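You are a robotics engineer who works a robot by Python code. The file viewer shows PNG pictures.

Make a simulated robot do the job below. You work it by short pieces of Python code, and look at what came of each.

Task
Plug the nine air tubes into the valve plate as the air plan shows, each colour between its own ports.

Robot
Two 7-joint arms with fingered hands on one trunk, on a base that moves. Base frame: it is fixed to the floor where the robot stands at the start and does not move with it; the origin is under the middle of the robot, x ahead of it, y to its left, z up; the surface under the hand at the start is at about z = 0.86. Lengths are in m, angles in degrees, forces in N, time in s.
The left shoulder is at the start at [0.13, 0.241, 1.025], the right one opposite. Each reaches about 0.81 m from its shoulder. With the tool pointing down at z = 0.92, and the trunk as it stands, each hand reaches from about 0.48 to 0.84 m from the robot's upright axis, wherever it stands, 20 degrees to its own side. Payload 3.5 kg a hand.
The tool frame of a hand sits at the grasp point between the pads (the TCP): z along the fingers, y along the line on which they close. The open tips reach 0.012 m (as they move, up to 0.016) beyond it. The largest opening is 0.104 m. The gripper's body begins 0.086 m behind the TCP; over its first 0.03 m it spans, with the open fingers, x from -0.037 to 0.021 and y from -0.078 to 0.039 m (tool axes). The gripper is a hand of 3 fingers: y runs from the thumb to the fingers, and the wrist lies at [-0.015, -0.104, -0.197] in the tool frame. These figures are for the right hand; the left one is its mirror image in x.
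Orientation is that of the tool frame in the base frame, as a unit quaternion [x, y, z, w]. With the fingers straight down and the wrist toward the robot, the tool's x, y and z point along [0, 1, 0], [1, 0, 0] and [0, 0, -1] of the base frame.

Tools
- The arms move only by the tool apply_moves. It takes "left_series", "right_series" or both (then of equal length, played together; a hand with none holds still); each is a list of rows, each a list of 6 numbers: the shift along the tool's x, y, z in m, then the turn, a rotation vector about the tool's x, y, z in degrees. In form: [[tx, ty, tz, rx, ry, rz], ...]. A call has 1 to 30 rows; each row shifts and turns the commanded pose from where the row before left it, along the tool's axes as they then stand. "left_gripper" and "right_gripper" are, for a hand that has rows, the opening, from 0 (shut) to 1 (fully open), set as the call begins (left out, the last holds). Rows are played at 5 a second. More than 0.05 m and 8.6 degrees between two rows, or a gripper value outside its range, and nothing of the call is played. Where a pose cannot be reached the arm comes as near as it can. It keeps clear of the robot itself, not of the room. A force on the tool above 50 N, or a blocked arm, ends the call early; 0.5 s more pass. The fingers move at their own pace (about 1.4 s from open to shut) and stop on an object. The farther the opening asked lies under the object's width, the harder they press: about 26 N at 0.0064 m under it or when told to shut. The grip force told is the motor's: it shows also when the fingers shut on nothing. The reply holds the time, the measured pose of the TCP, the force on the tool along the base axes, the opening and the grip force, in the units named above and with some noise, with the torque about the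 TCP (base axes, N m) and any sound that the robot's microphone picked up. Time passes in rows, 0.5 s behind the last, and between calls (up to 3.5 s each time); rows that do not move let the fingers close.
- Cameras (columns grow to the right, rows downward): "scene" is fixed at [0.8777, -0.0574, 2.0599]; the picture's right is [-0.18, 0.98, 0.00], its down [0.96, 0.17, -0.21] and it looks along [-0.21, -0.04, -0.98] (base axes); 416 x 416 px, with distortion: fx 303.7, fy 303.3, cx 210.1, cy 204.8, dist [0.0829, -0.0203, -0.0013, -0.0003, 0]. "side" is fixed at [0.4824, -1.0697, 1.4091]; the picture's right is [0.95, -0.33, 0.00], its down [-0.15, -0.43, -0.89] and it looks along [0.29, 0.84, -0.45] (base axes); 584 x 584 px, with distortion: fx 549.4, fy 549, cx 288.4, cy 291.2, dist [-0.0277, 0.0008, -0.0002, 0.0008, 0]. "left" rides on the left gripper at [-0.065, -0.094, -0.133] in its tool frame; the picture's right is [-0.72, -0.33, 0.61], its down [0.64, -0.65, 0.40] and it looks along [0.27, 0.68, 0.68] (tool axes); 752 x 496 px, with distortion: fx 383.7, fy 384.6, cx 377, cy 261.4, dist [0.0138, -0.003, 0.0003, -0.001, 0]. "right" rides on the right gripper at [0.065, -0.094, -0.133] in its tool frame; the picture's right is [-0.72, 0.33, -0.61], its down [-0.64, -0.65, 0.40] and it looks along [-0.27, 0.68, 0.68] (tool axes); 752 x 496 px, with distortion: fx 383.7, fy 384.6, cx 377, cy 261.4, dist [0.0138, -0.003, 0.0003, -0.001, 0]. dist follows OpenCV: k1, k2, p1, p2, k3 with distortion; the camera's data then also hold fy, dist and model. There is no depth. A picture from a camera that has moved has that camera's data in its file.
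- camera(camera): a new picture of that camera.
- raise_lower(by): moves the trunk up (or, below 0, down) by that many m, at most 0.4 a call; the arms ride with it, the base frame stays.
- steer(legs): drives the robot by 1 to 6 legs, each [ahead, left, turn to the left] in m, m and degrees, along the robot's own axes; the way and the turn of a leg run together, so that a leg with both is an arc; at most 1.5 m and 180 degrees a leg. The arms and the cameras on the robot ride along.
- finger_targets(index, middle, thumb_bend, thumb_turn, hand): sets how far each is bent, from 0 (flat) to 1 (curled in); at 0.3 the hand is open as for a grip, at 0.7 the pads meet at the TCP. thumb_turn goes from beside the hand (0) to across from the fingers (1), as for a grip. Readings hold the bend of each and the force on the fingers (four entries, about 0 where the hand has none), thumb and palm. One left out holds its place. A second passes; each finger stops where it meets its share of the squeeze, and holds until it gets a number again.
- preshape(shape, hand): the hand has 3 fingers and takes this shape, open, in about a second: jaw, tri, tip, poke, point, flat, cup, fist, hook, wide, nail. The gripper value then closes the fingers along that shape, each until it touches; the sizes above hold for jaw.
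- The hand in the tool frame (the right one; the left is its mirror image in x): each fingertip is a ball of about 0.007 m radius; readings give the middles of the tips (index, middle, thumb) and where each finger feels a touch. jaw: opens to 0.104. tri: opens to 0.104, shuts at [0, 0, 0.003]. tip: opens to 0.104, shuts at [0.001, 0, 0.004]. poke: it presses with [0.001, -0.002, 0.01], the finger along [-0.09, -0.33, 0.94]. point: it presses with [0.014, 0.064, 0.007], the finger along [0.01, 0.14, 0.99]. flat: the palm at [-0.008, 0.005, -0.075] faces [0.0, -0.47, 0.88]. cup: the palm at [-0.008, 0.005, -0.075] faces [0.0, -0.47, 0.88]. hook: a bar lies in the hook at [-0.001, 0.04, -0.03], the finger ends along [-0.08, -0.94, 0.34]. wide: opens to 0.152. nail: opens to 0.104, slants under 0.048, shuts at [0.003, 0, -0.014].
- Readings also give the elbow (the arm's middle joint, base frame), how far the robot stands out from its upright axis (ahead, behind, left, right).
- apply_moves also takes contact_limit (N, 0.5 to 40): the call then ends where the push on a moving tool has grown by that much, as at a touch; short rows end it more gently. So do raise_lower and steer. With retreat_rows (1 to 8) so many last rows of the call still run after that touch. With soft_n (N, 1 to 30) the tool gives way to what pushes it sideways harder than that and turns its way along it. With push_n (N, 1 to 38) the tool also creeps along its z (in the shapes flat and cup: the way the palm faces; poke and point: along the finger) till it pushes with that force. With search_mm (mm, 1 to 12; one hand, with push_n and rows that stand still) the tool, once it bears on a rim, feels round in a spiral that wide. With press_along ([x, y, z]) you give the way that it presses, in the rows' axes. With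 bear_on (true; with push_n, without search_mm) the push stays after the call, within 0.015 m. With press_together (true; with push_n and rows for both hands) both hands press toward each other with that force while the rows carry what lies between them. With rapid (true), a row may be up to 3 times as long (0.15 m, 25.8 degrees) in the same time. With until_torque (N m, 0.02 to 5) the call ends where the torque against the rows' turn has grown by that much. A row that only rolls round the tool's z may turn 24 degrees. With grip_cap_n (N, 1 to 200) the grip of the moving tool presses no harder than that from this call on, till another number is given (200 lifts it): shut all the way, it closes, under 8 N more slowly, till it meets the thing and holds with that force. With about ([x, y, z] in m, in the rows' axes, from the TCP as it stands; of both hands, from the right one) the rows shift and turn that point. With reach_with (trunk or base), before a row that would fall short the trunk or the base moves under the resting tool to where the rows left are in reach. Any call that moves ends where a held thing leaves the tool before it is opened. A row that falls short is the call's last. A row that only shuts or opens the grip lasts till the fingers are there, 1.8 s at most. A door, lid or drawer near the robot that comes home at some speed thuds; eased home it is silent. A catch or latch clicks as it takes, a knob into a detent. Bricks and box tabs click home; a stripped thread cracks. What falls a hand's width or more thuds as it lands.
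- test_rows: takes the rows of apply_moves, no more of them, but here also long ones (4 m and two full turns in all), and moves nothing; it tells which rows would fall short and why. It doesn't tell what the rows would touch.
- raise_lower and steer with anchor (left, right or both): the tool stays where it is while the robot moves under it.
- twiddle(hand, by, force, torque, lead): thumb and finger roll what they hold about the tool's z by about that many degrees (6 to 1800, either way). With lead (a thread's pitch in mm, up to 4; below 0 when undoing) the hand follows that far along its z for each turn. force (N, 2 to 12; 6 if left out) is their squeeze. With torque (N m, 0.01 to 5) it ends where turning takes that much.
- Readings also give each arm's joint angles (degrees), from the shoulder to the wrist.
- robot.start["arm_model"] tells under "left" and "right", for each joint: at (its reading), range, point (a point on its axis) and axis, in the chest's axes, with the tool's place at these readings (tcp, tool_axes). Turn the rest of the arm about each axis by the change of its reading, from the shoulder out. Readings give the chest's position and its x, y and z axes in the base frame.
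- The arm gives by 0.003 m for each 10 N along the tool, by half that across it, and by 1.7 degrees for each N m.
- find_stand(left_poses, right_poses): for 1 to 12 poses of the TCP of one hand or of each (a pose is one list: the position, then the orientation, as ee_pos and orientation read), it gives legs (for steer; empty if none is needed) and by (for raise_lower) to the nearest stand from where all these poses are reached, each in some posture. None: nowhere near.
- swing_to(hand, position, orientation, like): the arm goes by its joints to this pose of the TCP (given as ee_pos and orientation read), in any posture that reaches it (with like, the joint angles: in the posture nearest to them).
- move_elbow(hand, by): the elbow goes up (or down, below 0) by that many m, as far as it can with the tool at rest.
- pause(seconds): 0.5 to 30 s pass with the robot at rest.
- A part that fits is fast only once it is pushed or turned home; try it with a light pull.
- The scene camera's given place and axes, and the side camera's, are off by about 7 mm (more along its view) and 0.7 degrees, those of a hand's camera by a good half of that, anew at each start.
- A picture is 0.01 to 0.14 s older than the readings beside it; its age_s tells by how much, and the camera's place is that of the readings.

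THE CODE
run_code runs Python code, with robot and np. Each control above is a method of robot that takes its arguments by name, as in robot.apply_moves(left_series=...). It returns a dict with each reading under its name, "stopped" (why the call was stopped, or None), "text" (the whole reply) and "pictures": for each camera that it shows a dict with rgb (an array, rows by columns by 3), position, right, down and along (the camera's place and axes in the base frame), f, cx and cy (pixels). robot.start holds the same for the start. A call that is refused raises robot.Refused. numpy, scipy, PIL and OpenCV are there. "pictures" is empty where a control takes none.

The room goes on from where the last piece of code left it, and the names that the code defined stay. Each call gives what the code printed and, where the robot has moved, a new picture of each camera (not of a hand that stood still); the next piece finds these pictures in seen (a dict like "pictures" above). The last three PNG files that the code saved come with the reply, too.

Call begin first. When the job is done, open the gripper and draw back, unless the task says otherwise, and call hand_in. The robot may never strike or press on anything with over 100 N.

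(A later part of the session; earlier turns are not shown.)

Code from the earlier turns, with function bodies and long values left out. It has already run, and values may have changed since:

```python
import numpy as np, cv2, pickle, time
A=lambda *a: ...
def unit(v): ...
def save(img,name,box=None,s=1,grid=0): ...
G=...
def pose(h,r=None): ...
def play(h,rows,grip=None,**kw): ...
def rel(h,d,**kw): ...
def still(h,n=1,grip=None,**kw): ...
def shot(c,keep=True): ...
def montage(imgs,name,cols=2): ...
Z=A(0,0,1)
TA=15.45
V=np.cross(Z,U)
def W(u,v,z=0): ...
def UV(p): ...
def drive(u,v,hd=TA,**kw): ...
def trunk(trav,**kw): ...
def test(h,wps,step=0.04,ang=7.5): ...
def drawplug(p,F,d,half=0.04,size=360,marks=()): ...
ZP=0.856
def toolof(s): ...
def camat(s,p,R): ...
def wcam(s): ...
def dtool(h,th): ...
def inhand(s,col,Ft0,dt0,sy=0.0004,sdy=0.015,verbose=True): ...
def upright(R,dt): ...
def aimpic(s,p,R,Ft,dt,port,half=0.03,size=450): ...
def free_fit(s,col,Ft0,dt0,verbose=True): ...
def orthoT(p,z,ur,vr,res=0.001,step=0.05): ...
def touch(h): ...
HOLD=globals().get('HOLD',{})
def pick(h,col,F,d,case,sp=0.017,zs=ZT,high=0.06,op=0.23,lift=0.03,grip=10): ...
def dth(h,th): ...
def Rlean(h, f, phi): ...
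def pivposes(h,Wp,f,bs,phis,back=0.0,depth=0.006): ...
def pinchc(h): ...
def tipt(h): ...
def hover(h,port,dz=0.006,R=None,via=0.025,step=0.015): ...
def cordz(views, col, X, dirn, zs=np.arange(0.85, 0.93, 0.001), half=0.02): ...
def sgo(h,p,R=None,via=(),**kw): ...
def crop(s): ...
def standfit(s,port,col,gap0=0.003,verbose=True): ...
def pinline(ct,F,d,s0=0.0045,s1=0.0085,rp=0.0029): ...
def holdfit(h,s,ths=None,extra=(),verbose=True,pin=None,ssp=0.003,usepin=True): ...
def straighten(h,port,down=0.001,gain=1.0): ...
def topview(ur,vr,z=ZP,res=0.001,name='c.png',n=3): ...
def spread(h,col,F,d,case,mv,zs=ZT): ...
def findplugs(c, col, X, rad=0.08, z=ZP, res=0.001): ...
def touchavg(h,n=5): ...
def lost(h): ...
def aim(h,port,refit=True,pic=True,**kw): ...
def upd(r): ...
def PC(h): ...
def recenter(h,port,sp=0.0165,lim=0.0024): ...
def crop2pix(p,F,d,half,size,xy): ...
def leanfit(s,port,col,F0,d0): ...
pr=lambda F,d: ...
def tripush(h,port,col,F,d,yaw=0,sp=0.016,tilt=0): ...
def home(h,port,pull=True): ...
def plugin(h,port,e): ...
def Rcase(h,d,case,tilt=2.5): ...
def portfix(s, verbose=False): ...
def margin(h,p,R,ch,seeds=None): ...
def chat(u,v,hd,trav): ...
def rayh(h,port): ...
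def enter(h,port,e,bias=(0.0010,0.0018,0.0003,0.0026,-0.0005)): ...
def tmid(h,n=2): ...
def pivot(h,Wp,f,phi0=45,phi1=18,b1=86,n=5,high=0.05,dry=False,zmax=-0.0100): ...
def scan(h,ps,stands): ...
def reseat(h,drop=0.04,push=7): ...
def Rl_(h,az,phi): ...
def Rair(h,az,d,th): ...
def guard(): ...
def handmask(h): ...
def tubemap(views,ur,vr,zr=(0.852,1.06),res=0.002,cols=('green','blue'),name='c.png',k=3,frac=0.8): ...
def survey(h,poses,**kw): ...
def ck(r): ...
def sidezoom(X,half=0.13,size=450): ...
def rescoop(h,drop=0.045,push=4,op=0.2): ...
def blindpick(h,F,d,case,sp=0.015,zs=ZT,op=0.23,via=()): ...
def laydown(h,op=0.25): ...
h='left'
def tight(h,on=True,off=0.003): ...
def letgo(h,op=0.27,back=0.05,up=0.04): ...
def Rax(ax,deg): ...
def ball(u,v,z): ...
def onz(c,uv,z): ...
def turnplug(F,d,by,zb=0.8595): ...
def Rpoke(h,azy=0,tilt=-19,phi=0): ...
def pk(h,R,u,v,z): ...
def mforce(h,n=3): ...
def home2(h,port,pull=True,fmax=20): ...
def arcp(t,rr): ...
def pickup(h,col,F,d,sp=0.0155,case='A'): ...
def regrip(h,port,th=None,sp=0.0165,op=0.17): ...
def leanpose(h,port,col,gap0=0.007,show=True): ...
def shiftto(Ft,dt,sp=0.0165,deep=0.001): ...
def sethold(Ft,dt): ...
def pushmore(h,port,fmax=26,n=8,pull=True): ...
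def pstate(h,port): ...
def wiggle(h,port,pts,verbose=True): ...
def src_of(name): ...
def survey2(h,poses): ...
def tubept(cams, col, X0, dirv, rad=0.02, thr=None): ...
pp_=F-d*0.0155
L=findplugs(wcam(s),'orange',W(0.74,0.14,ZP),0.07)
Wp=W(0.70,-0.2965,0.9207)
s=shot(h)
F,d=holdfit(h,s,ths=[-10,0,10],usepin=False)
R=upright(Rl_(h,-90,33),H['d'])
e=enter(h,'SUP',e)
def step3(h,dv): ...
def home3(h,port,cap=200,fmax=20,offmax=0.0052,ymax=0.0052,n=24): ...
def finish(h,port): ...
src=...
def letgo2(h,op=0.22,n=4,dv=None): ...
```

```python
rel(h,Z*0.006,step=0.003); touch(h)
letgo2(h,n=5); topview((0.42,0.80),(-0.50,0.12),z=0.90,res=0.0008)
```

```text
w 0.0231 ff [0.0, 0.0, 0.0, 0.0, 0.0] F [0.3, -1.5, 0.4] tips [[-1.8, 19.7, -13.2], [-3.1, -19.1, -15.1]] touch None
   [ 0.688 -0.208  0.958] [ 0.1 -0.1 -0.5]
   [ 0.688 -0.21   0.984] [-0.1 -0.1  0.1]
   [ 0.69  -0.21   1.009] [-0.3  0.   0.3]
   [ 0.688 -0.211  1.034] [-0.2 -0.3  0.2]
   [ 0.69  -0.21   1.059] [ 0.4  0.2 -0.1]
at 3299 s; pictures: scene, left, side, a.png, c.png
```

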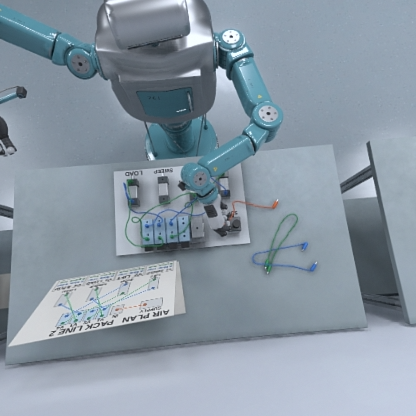

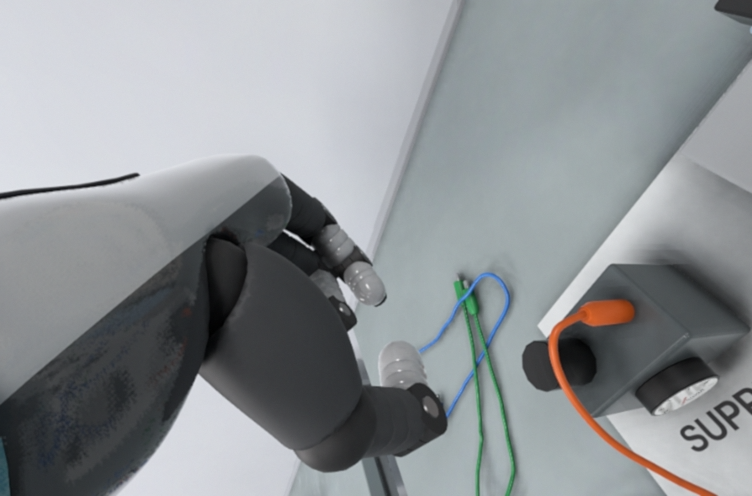

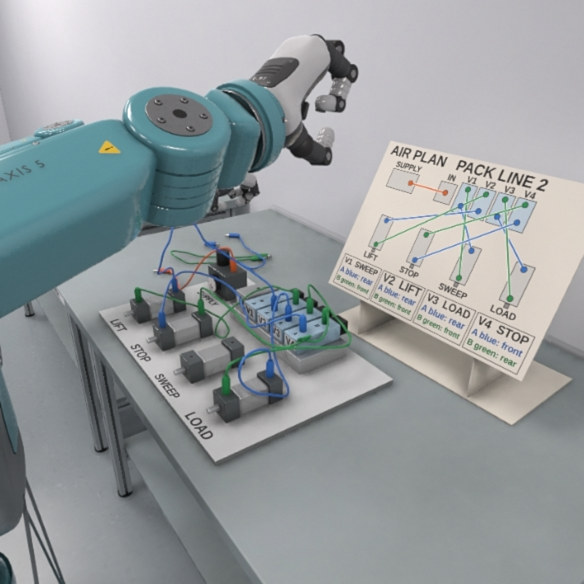

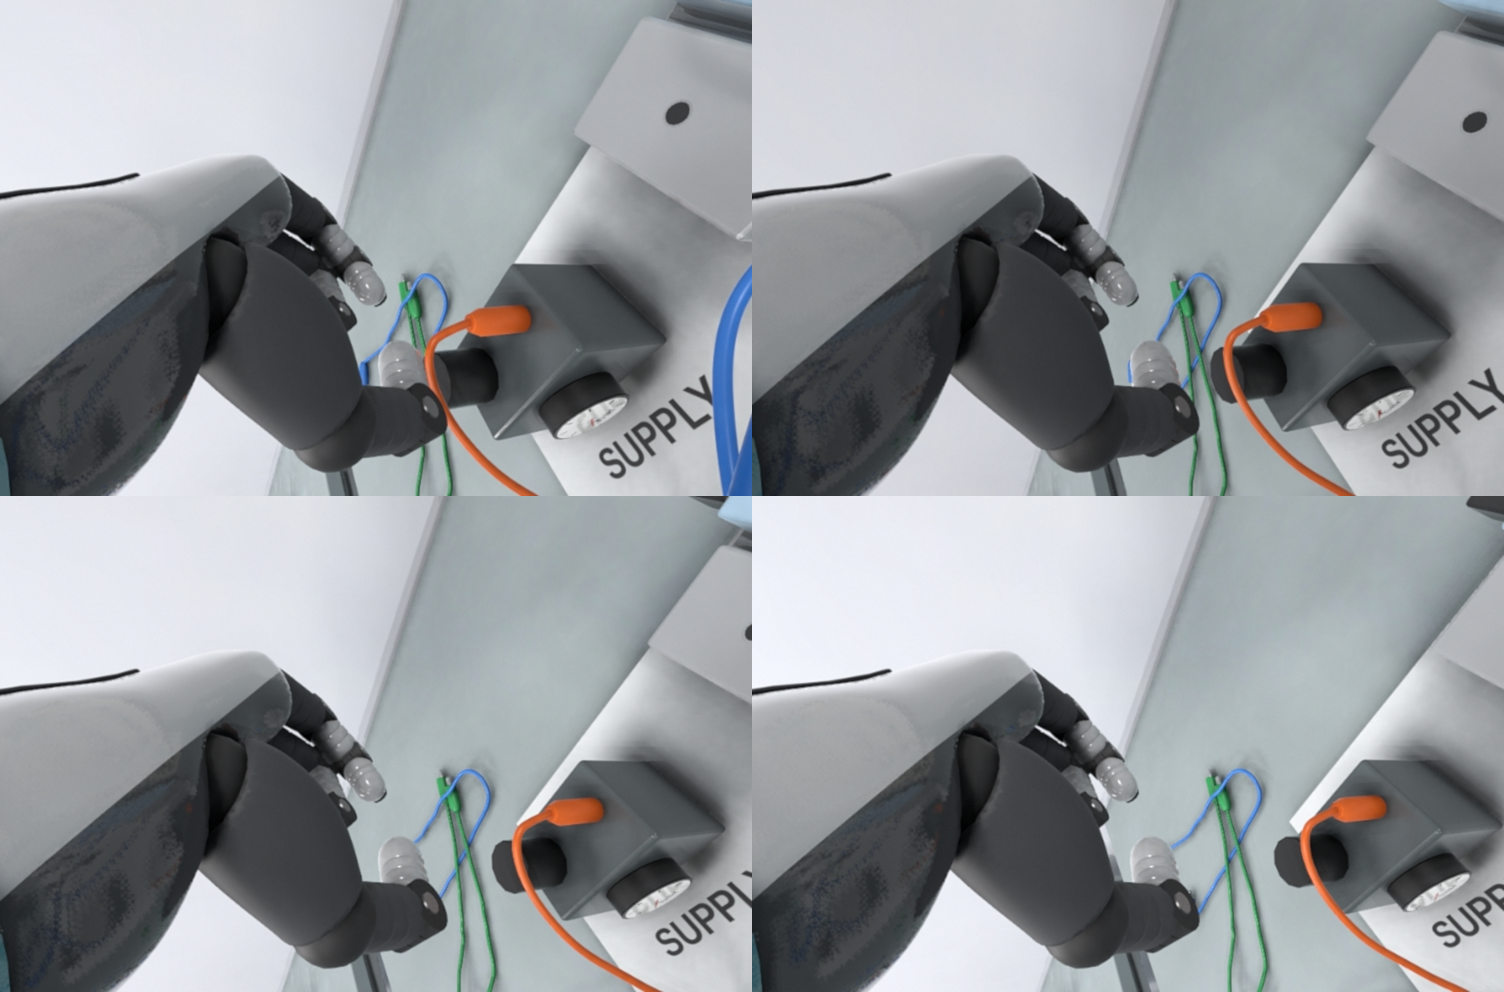

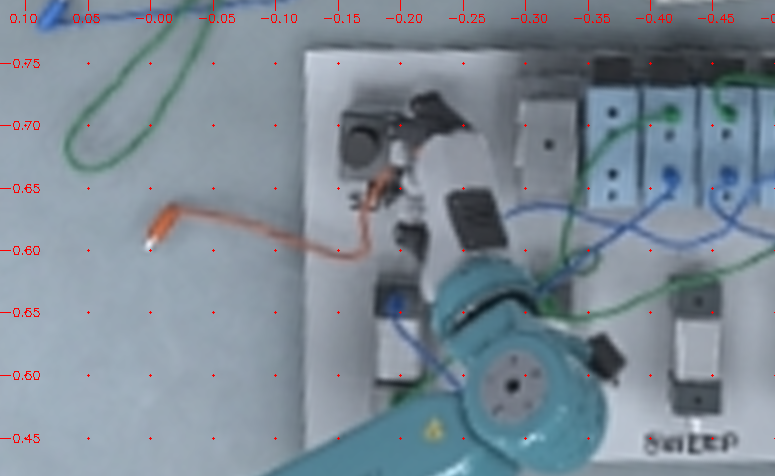

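```python
sgo(h,W(0.66,-0.12,1.12),Rl_(h,-100,10),step=0.02,contact_limit=3); sgo(h,W(0.64,0.0,1.05),Rl_(h,-150,0),step=0.03)
trunk(0.22); sgo(h,W(0.665,-0.01,0.94),Rl_(h,-190,0),step=0.02); still(h,1)
s=shot(h); L=findplugs(wcam(s),'orange',W(0.615,-0.005,ZP),0.07)
F,d=L[0]; R=Rcase(h,d,'A'); pp_=F-d*0.0155; pp_[2]=0.845
print(test(h,[(pp_+Z*0.06,R),(pp_-Z*0.003,R)])); print(G['st']['left_joint angles'])
```

```text
left hand would fall short: row 5, 6 (row 5: the arm is stretched; short by 0.016 m and 7.0 degrees; the last pose is in reach with the trunk moved by -0.1 m; with reach_with the robot looks for a place from which the rows are in reach)
left fingertips at the last pose, as now bent (base frame): [[0.643, 0.147, 0.952], [0.652, 0.17, 0.986], [0.638, 0.186, 0.954]]
Traceback (most recent call last):
  File "code332", line 2, in <module>
    trunk(0.22); sgo(h,W(0.665,-0.01,0.94),Rl_(h,-190,0),step=0.02); still(h,1)
                 ~~~^^^^^^^^^^^^^^^^^^^^^^^^^^^^^^^^^^^^^^^^^^^^^^^
RuntimeError: reach
at 3307 s; pictures: scene, right, left, side
```

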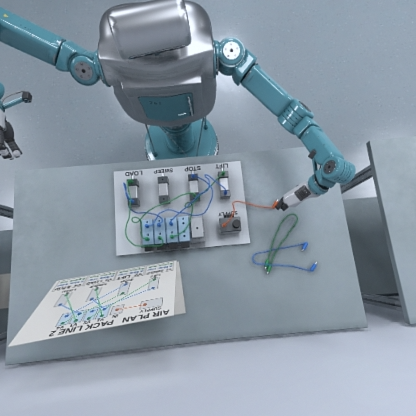

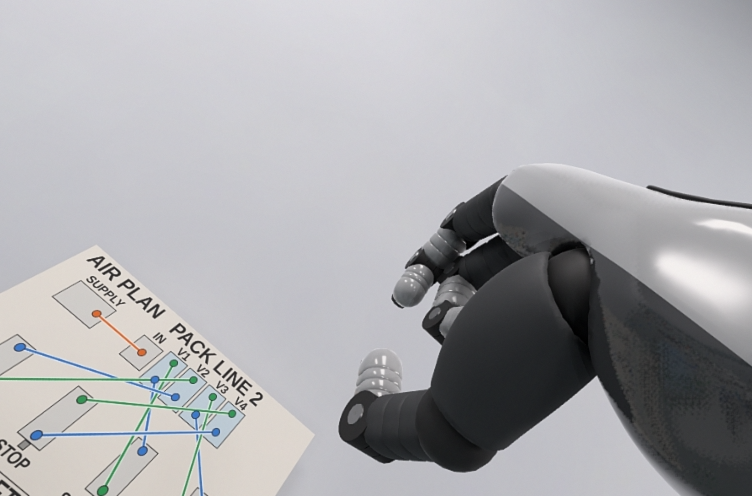

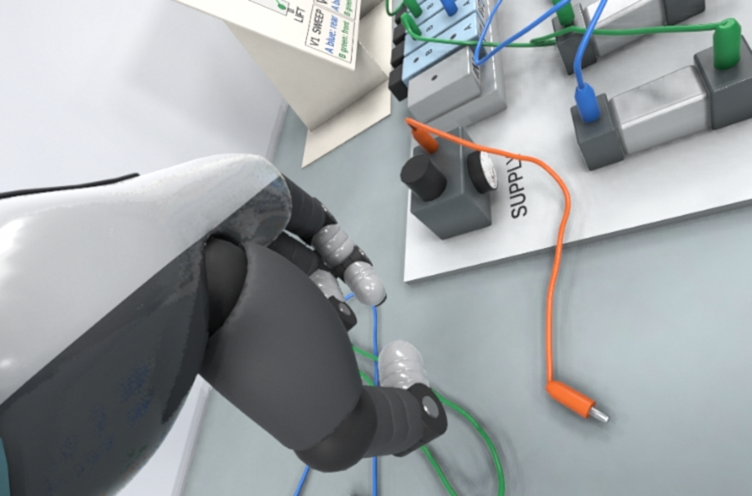

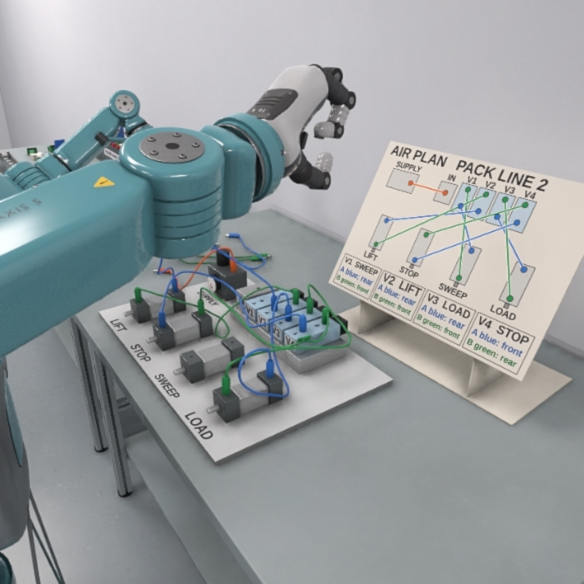

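```python
s=shot(h); L=findplugs(wcam(s),'orange',W(0.615,-0.005,ZP),0.07)
F,d=L[0]; R=Rcase(h,d,'A'); pp_=F-d*0.0155; pp_[2]=0.845
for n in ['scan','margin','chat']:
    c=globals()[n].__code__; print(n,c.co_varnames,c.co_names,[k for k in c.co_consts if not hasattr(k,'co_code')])
try: print(scan(h,[(pp_,R),(pp_+Z*0.07,R)],[(0.07,v,TA+dh,tr) for v in(-0.4,-0.3,-0.2) for dh in (0,-15) for tr in(0.14,0.2)]))
except Exception as e: print(repr(e))
```

```text
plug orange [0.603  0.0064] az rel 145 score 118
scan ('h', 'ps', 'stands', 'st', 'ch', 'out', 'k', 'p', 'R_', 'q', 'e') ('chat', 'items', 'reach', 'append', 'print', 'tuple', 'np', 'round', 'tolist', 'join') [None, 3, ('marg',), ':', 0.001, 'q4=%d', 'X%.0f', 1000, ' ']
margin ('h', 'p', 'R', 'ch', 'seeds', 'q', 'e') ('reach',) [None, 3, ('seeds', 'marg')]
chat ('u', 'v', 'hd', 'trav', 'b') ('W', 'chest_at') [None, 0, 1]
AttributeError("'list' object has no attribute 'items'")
at 3307 s; pictures: none, as the robot has not moved
```

```python
scan(h,{'low':(pp_,R),'high':(pp_+Z*0.07,R)},[(0.07,v,TA+dh,tr) for v in(-0.4,-0.3,-0.2) for dh in (0,-15) for tr in(0.12,0.18)])
```

```text
(0.07, -0.4, 15.45, 0.12) low:q4=50 high:q4=46
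(0.07, -0.4, 15.45, 0.18) low:q4=34 high:q4=35
(0.07, -0.4, 0.45, 0.12) low:q4=65 high:X8
(0.07, -0.4, 0.45, 0.18) low:q4=57 high:q4=58
(0.07, -0.3, 15.45, 0.12) low:q4=67 high:q4=64
(0.07, -0.3, 15.45, 0.18) low:q4=57 high:q4=57
(0.07, -0.3, 0.45, 0.12) low:q4=83 high:q4=80
(0.07, -0.3, 0.45, 0.18) low:q4=76 high:q4=76
(0.07, -0.2, 15.45, 0.12) low:q4=74 high:q4=72
(0.07, -0.2, 15.45, 0.18) low:q4=65 high:q4=65
(0.07, -0.2, 0.45, 0.12) low:q4=92 high:q4=89
(0.07, -0.2, 0.45, 0.18) low:q4=85 high:q4=85
at 3307 s; pictures: none, as the robot has not moved
```

```python
rel(h,-V*0.07+Z*0.02,step=0.02); drive(0.07,-0.31); trunk(0.18); print(UV(pose('right')[0]))
sgo(h,pp_+Z*0.09,R,step=0.02,ang=6); still(h,1); s=shot(h); L=findplugs(wcam(s),'orange',F,0.06); F,d=L[0]
pickup(h,'orange',F,d,sp=0.0155); print(G['st']['left_joint angles'])
```

```text
base [ 0.0634 -0.3106] 15.7
[ 0.5411 -0.6668  1.2626]
  plug orange [0.6018 0.0066] az rel 145 score 128
  (touch)
  touch z 0.8446 expected 0.842
  w 0.0232 ff [0.0, 0.0, 0.1, 0.1, 1.3] F [0.1, -0.9, 1.0] tips [[-1.8, 19.7, -13.2], [-2.6, -20.3, -16.2]] touch [None, None, [0.4, -21.0, -7.9]]
  w 0.0083 ff [6.6, 0.0, 0.1, 0.0, 6.6] F [0.3, 0.2, 1.8] tips [[-3.4, 10.8, -14.2], [-2.7, -12.9, -16.0]] touch [[-4.5, 5.9, -12.4], None, [-3.7, -7.5, -13.6]]
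  in tool F [-19.5  -2.2 -13.8] d [-0.999 -0.039  0.004] pinch at 16.4 mm
  w 0.007 ff [9.2, 0.0, 0.0, 0.0, 9.2] F [0.2, -0.1, -0.1] tips [[-3.6, 8.7, -14.6], [-2.7, -13.3, -16.0]] touch [[-2.8, 5.3, -13.0], None, [-2.8, -7.7, -14.1]]
  mid [ -3.075   -1.4125 -13.65  ]
  (touch)
  (touch)
  w 0.0215 ff [0.0, 0.1, 0.0, 0.1, 2.4] F [0.0, 0.6, 2.4] tips [[-3.6, 18.4, -13.8], [-1.4, -17.0, -15.3]] touch [None, None, [-1.8, -19.5, -7.6]]
  w 0.0086 ff [9.3, 0.0, 0.0, 0.1, 6.0] F [1.1, -0.3, 5.8] tips [[-4.3, 10.2, -14.2], [-3.3, -12.5, -16.2]] touch [[-5.2, 7.8, -10.7], None, [-2.5, -9.0, -14.9]]
  mid [ -3.575   -0.85   -14.3375]
  hold d [-0.95  0.07  0.31] th 18.3 sp 17.6 off [-0.3 -0.1 -0.9] tip [-31.4  -0.2  -6.2] score 77 
[92.8, 39.2, -68.9, 52.8, 112.1, -109.6, -105.6]
at 3339 s; pictures: scene, right, left, side, a.png
```

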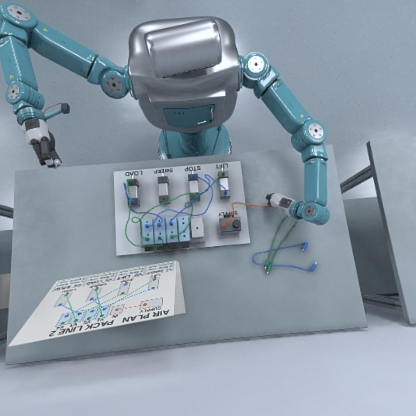

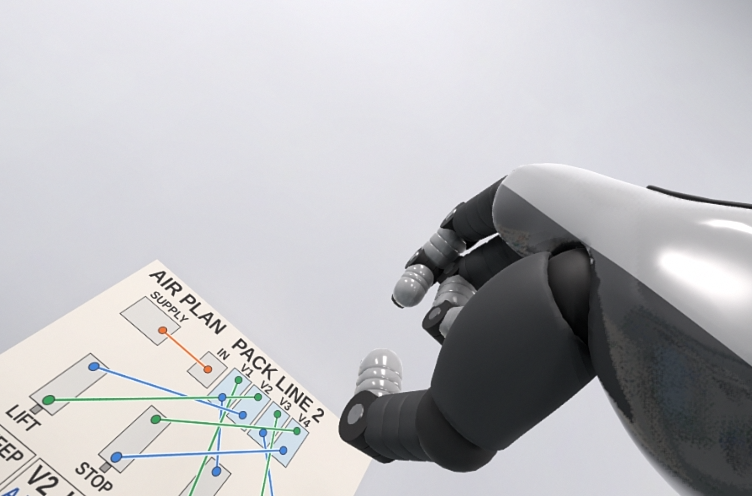

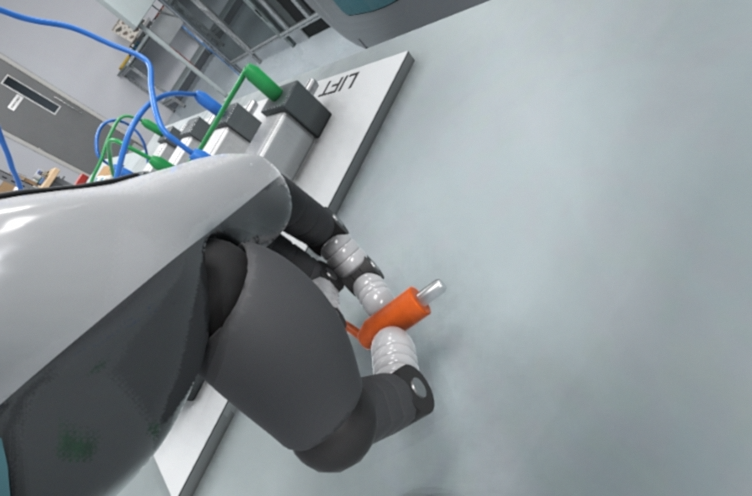

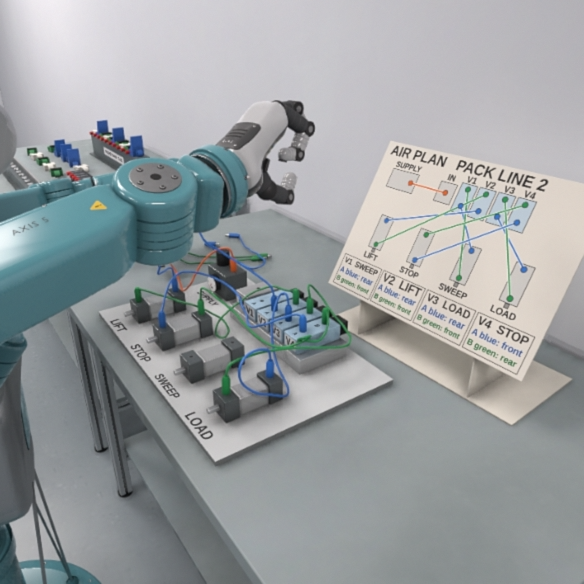

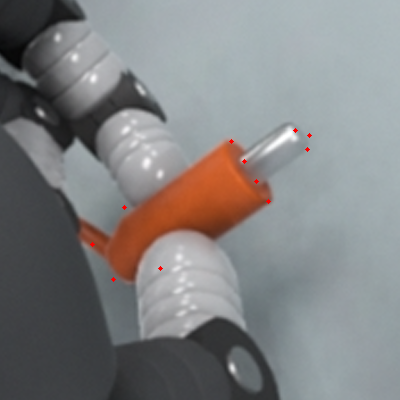

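```python
R=pose(h)[1]; ck(sgo(h,W(0.62,-0.04,0.99),R,step=0.012,contact_limit=3))
ck(sgo(h,W(0.65,-0.12,1.12),Rl_(h,-170,0),step=0.012,ang=5,contact_limit=3)); ims=[shot(h)['rgb']]
drive(0.05,-0.39,anchor='left'); trunk(0.29,anchor='left')
ck(sgo(h,W(0.68,-0.19,1.17),Rl_(h,-130,0),step=0.012,ang=5,contact_limit=3)); ims.append(shot(h)['rgb'])
ck(sgo(h,W(0.69,-0.22,1.16),Rl_(h,-90,0),step=0.012,ang=5,contact_limit=3)); ims.append(shot(h)['rgb'])
ck(sgo(h,W(0.70,-0.26,1.03),Rl_(h,-90,8),step=0.01,contact_limit=3)); s=shot(h); ims.append(s['rgb']); touch(h)
F,d=holdfit(h,s,ths=[-10,0,10],usepin=False); montage(ims,'a.png',2); topview((0.42,0.80),(-0.50,0.12),z=0.95,res=0.0008)
```

```text
off target left 0.0042 0.5
base [ 0.0489 -0.3873] 15.9
  w 0.0064 ff [8.9, 0.0, 0.0, 0.1, 8.9] F [0.1, 0.3, -0.2] tips [[-3.8, 9.0, -12.7], [-2.7, -13.5, -15.2]] touch [[-2.2, 4.6, -14.1], None, [-3.1, -8.2, -15.5]]
  hold d [-0.99  0.07  0.07] th 4.0 sp 17.3 off [ 0.1 -0.4  1.6] tip [-32.1  -0.3 -10.9] score 111
at 3369 s; pictures: scene, right, left, side, a.png, c.png
```

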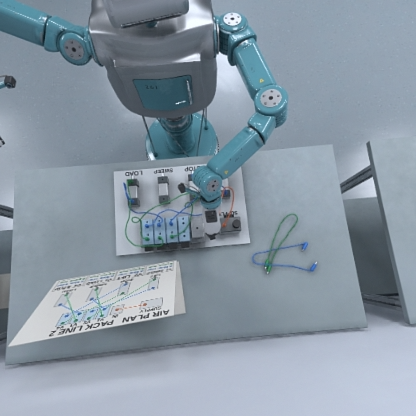

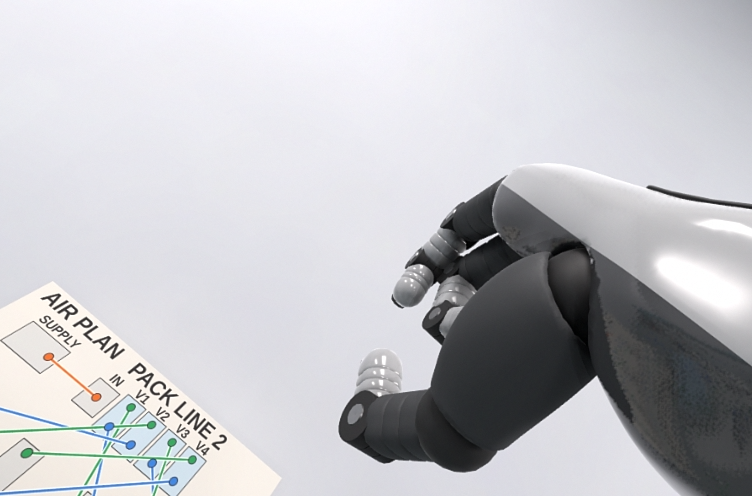

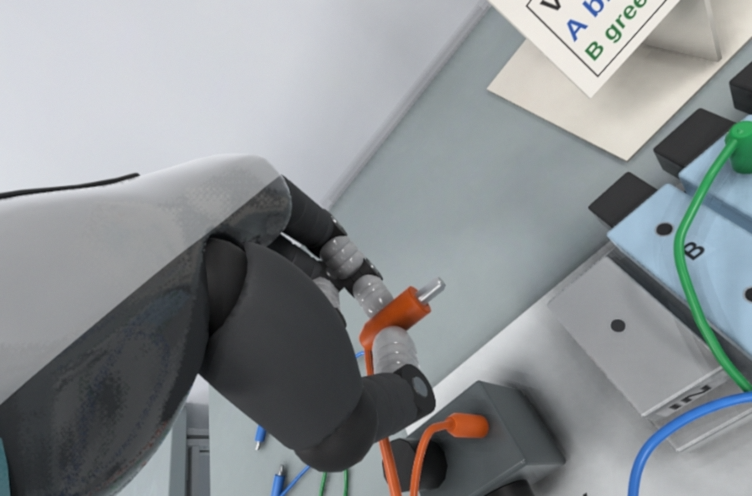

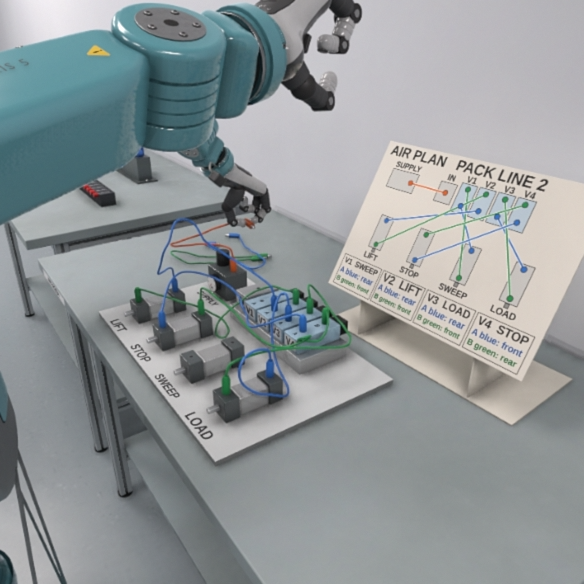

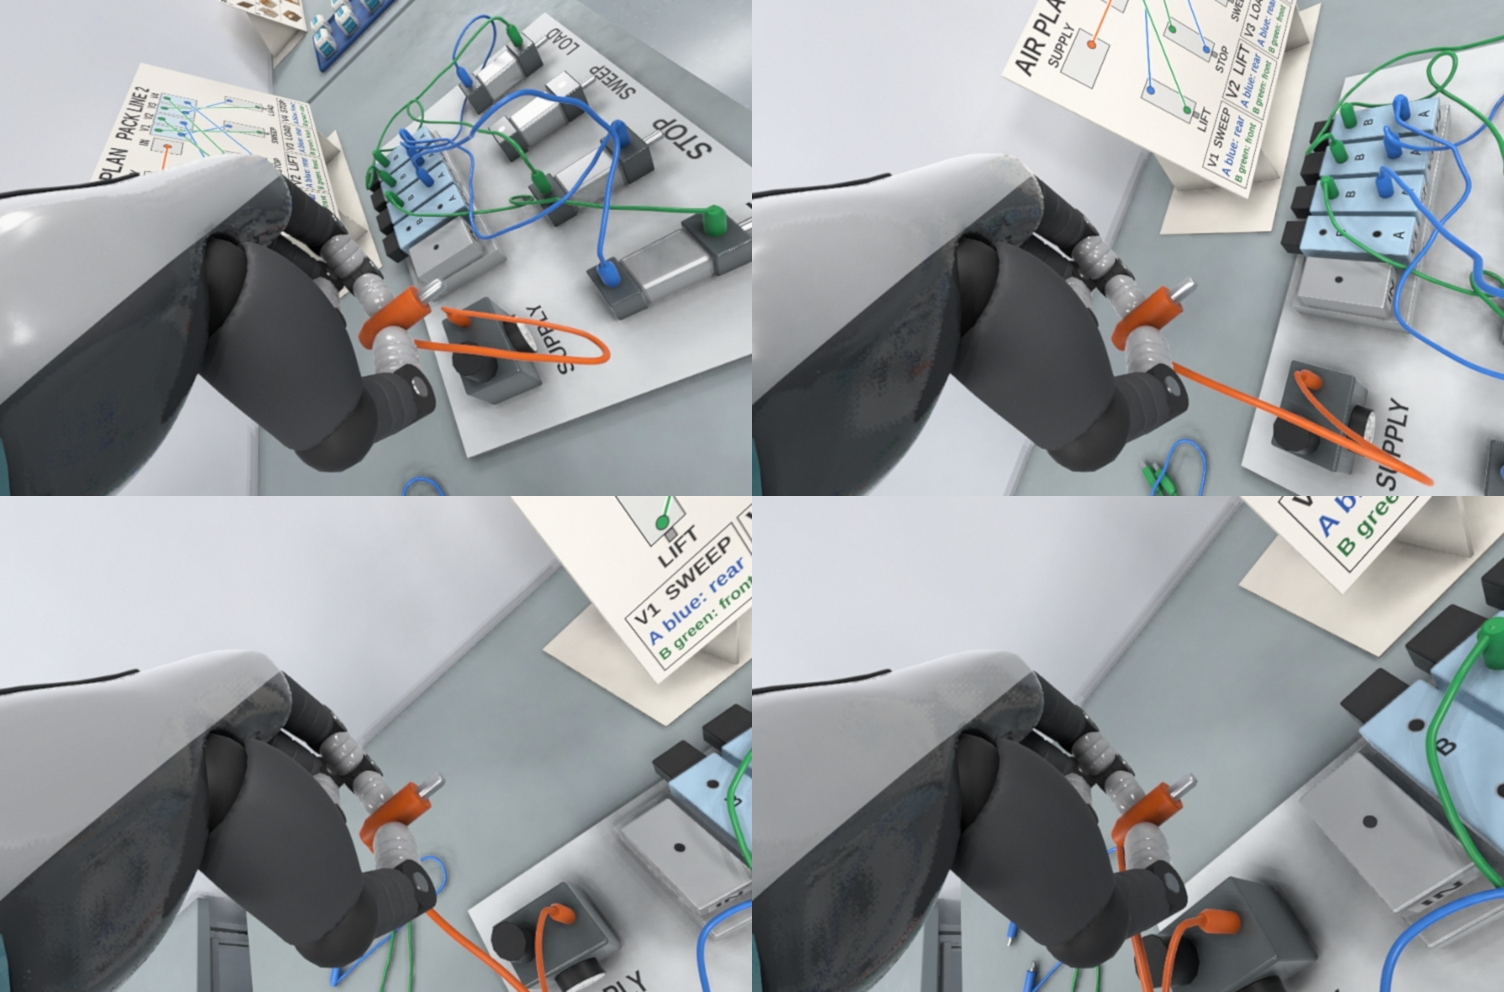

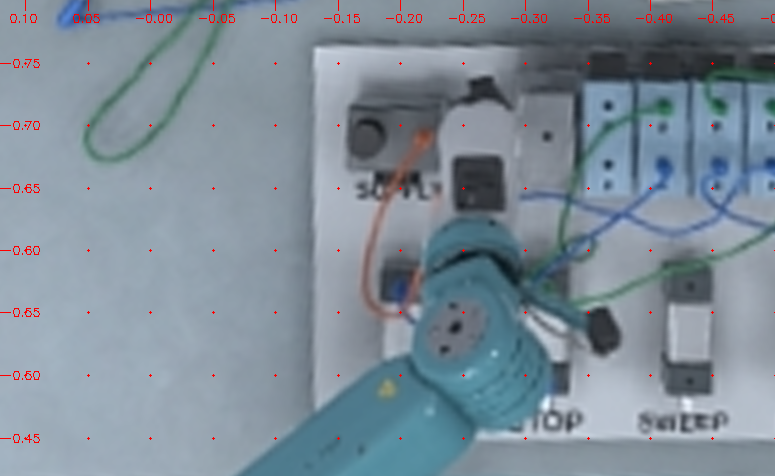

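```python
HOLD[h]['sp']=0.0173
pivot(h,Wp,-V,zmax=-0.0112); touch(h)
H=HOLD[h]; R=upright(Rl_(h,-90,33),H['d'])
rel(h,Z*0.012,step=0.008); hover(h,'IN',dz=0.006,via=0.02,R=R,step=0.008); touch(h)
e=aim(h,'IN')
```

```text
pivot 4:x2.6,z-13.8,g9 17:x3.6,z-13.3,g9 30:x2.6,z-11.8,g8 42:x2.9,z-12.2,g8 55:x2.3,z-11.0,g9 free z-11.4
  hold d [-0.71 -0.04  0.7 ] th 44.8 sp 18.0 off [ 1.8 -0.6  1.8] tip [-22.5  -3.9   8.4] score 153 pin 7.9/-0.20*
  w 0.0063 ff [8.6, 0.0, 0.0, 0.0, 8.1] F [0.7, -0.6, -0.2] tips [[-4.2, 9.3, -14.0], [-4.0, -13.1, -14.7]] touch [[-3.1, 3.9, -11.0], None, [-1.8, -8.2, -11.8]]
  w 0.0063 ff [8.5, 0.0, 0.1, 0.0, 8.1] F [-0.1, -0.7, 0.5] tips [[-4.2, 9.3, -14.0], [-4.0, -13.1, -14.7]] touch [[-1.2, 4.1, -11.7], None, [-2.6, -8.7, -13.5]]
  tip-port [-0.5 -1.6  5.7] lean [ 0.2 -1.9] th 43 sp 18.1 off 3.0 ports 3 True Fz 0.5
at 3387 s; pictures: scene, left, side, b.png, a.png
```

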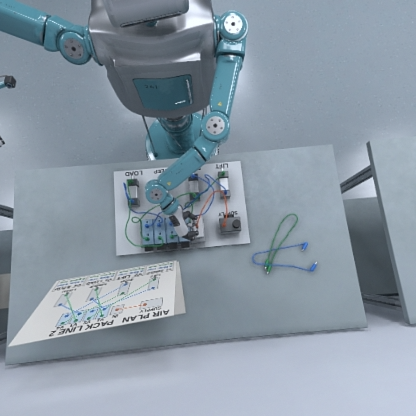

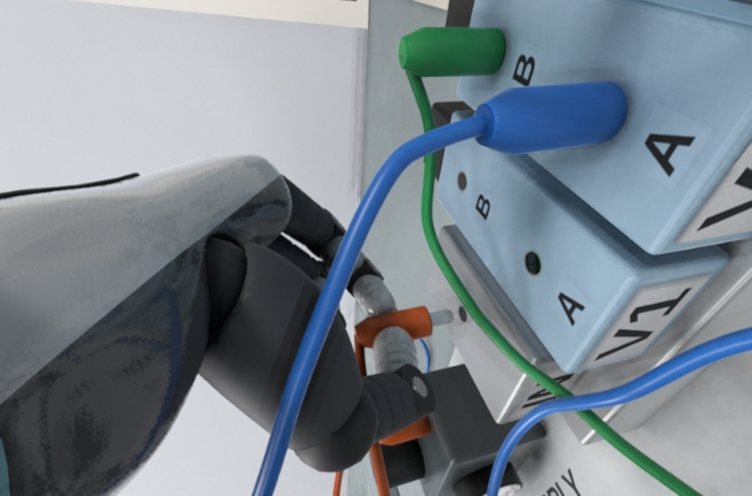

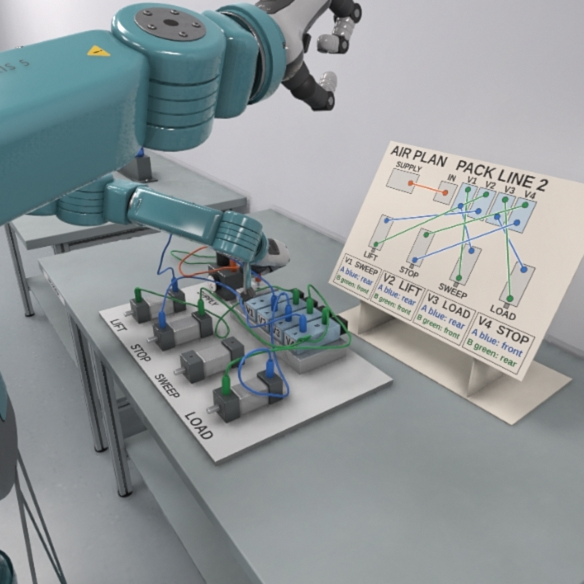

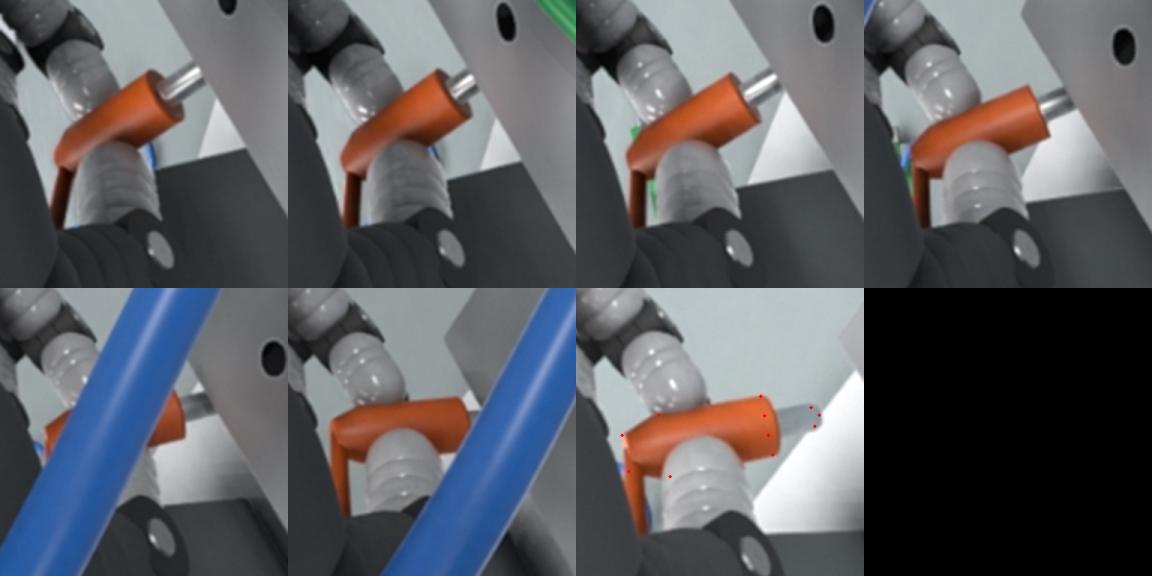

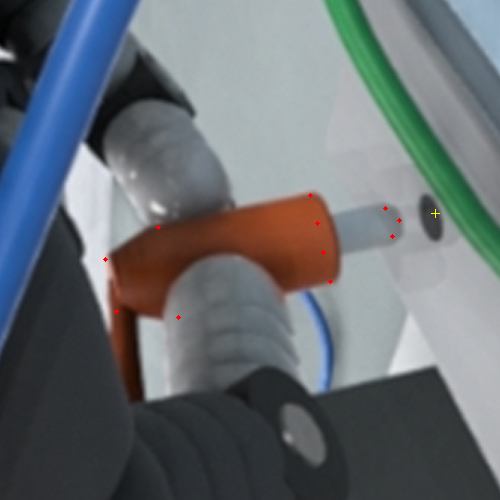

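```python
e=enter(h,'IN',e); print(G['bias'][-1])
```

```text
tip-port [0.7 0.9 3.4] lean [ 0.2 -1.9] th 43 sp 18.1 off 3.0 ports 3 True Fz -0.1
  (touch)
  tip-port [ 1.1  1.3 -3.8] lean [ 0.  -3.2] th 42 sp 18.0 off 2.9 ports 2 False Fz -0.3
  tip-port [ 0.8  1.2 -3.9] lean [-0.  -2.9] th 42 sp 17.7 off 2.9 ports 2 False Fz 3.6
  tip-port [ 0.8  1.2 -5.2] lean [-0.4 -2.3] th 42 sp 17.4 off 2.8 ports 2 False Fz 4.6
  w 0.0065 ff [9.9, 0.1, 0.0, 0.1, 10.6] F [0.2, 0.2, 4.6] tips [[-4.2, 9.3, -14.0], [-1.7, -13.1, -14.9]] touch [[-1.7, 4.2, -11.9], None, [-2.4, -8.0, -11.0]]
('left', 'IN', np.float64(1.6), np.float64(-0.1))
at 3394 s; pictures: scene, left, side, a.png
```

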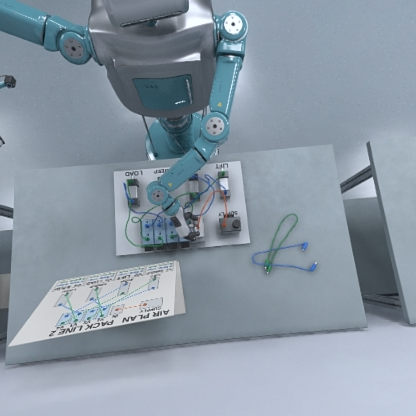

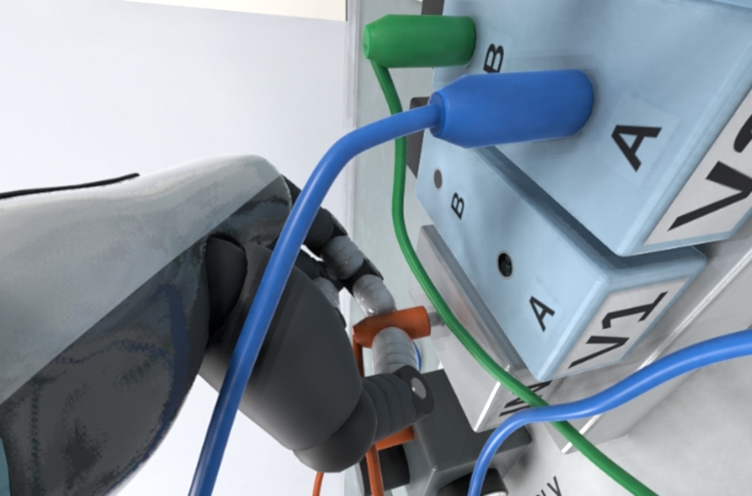

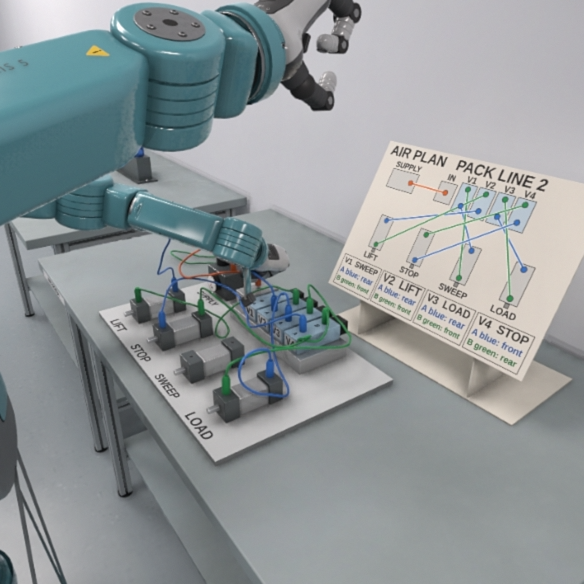

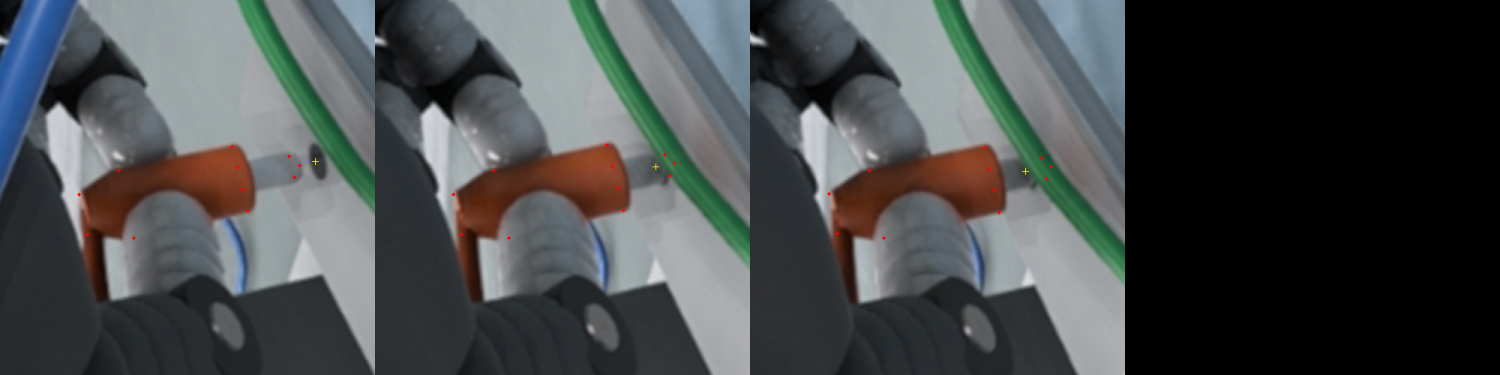

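```python
if home3(h,'IN'): finish(h,'IN')
```

```text
Fz 8.7 Fy 2.4 Fx 0.4 gap 6.1 lean [ 2. -4.] sp 17.1 off 2.7 g 25 ty 3.2
  Fz 9.0 Fy 3.8 Fx 0.6 gap 6.1 lean [ 3. -4.] sp 17.1 off 2.7 g 25 ty 4.0
  Fz 8.7 Fy 5.1 Fx -0.9 gap 6.0 lean [ 4. -5.] sp 17.1 off 2.5 g 27 ty 4.8
  Fz 10.7 Fy 4.6 Fx 0.2 gap 5.9 lean [ 4. -6.] sp 17.0 off 2.5 g 27 ty 4.8
  Fz 10.1 Fy 6.3 Fx -0.3 gap 6.0 lean [ 5. -6.] sp 17.0 off 2.4 g 28 ty 5.6
  Fz 11.8 Fy 5.2 Fx -0.7 gap 6.0 lean [ 5. -6.] sp 16.8 off 2.5 g 27 ty 5.6
  Fz 14.6 Fy 5.9 Fx 0.2 gap 5.8 lean [ 6. -6.] sp 16.8 off 2.4 g 28 ty 5.6
  Fz 15.7 Fy 4.1 Fx 0.8 gap 5.4 lean [ 6. -4.] sp 16.6 off 2.2 g 28 ty 5.6
  Fz 16.1 Fy 4.6 Fx -0.1 gap 5.3 lean [ 6. -2.] sp 15.3 off 1.6 g 30 ty 5.6
  Fz 17.8 Fy 4.9 Fx -0.6 gap 5.0 lean [8. 2.] sp 14.7 off 1.4 g 30 ty 5.6
  Fz 18.3 Fy 5.8 Fx -1.0 gap 5.0 lean [7. 0.] sp 14.6 off 1.4 g 31 ty 5.6
  Fz 20.1 Fy 5.1 Fx -0.0 gap 5.0 lean [10.  5.] sp 14.0 off 1.0 g 31 ty 5.6
at 3411 s; pictures: scene, left, side, b.png
```

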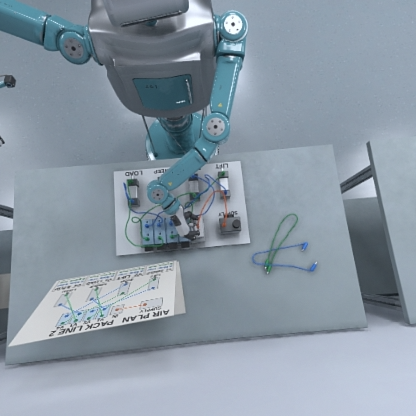

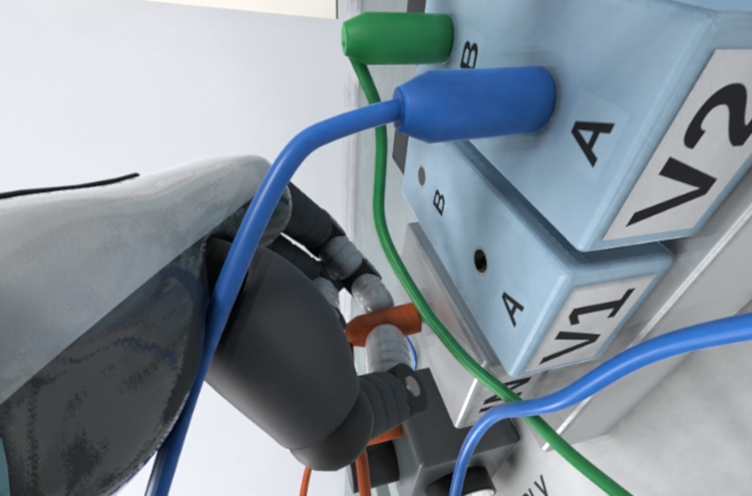

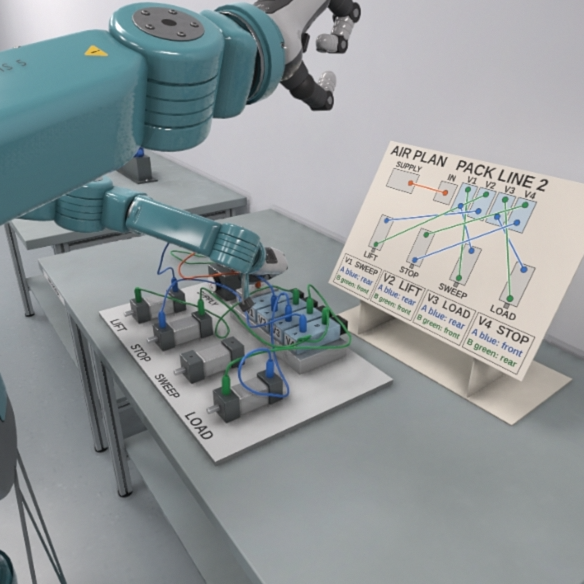

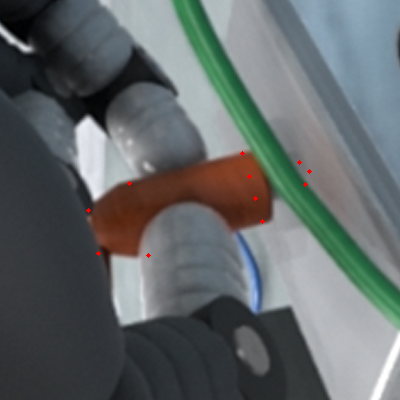

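```python
for k in range(9):
    gap,dw,sp,off=pstate(h,'IN'); l=dw*A(1,1,0)
    if np.linalg.norm(l)<0.03: dv=-Z*0.0013
    else: dv=unit(l)*0.0009
    f,sn=step3(h,dv); gap,dw,sp,off=pstate(h,'IN')
    print((UV(dv)*1000).round(1),'F',UV(f).round(1),'gap %.1f lean %s sp %.1f off %.1f'%(gap*1000,np.degrees(UV(dw)[:2]).round(0),sp*1000,off*1000),sn)
    if sn or lost(h) or f[2]>23 or sp<0.010: break
save(G['pspic'],'b.png'); touch(h)
```

```text
[ 0.9  0.  -0. ] F [ 3.5 -0.4 18.9] gap 5.0 lean [8. 4.] sp 13.9 off 1.1 False
  >> heard: snap
[ 0.8  0.4 -0. ] F [ 2.4 -1.1 13.6] gap 0.4 lean [ 4. -2.] sp 14.2 off 0.9 True
  w 0.0064 ff [29.1, 0.1, 0.0, 0.1, 26.2] F [2.6, -0.5, 12.3] tips [[-3.0, 10.1, -13.8], [-1.6, -11.0, -15.9]] touch [[-4.5, 6.0, -9.9], None, [-2.9, -6.3, -11.9]]
at 3413 s; pictures: scene, left, side, b.png
```

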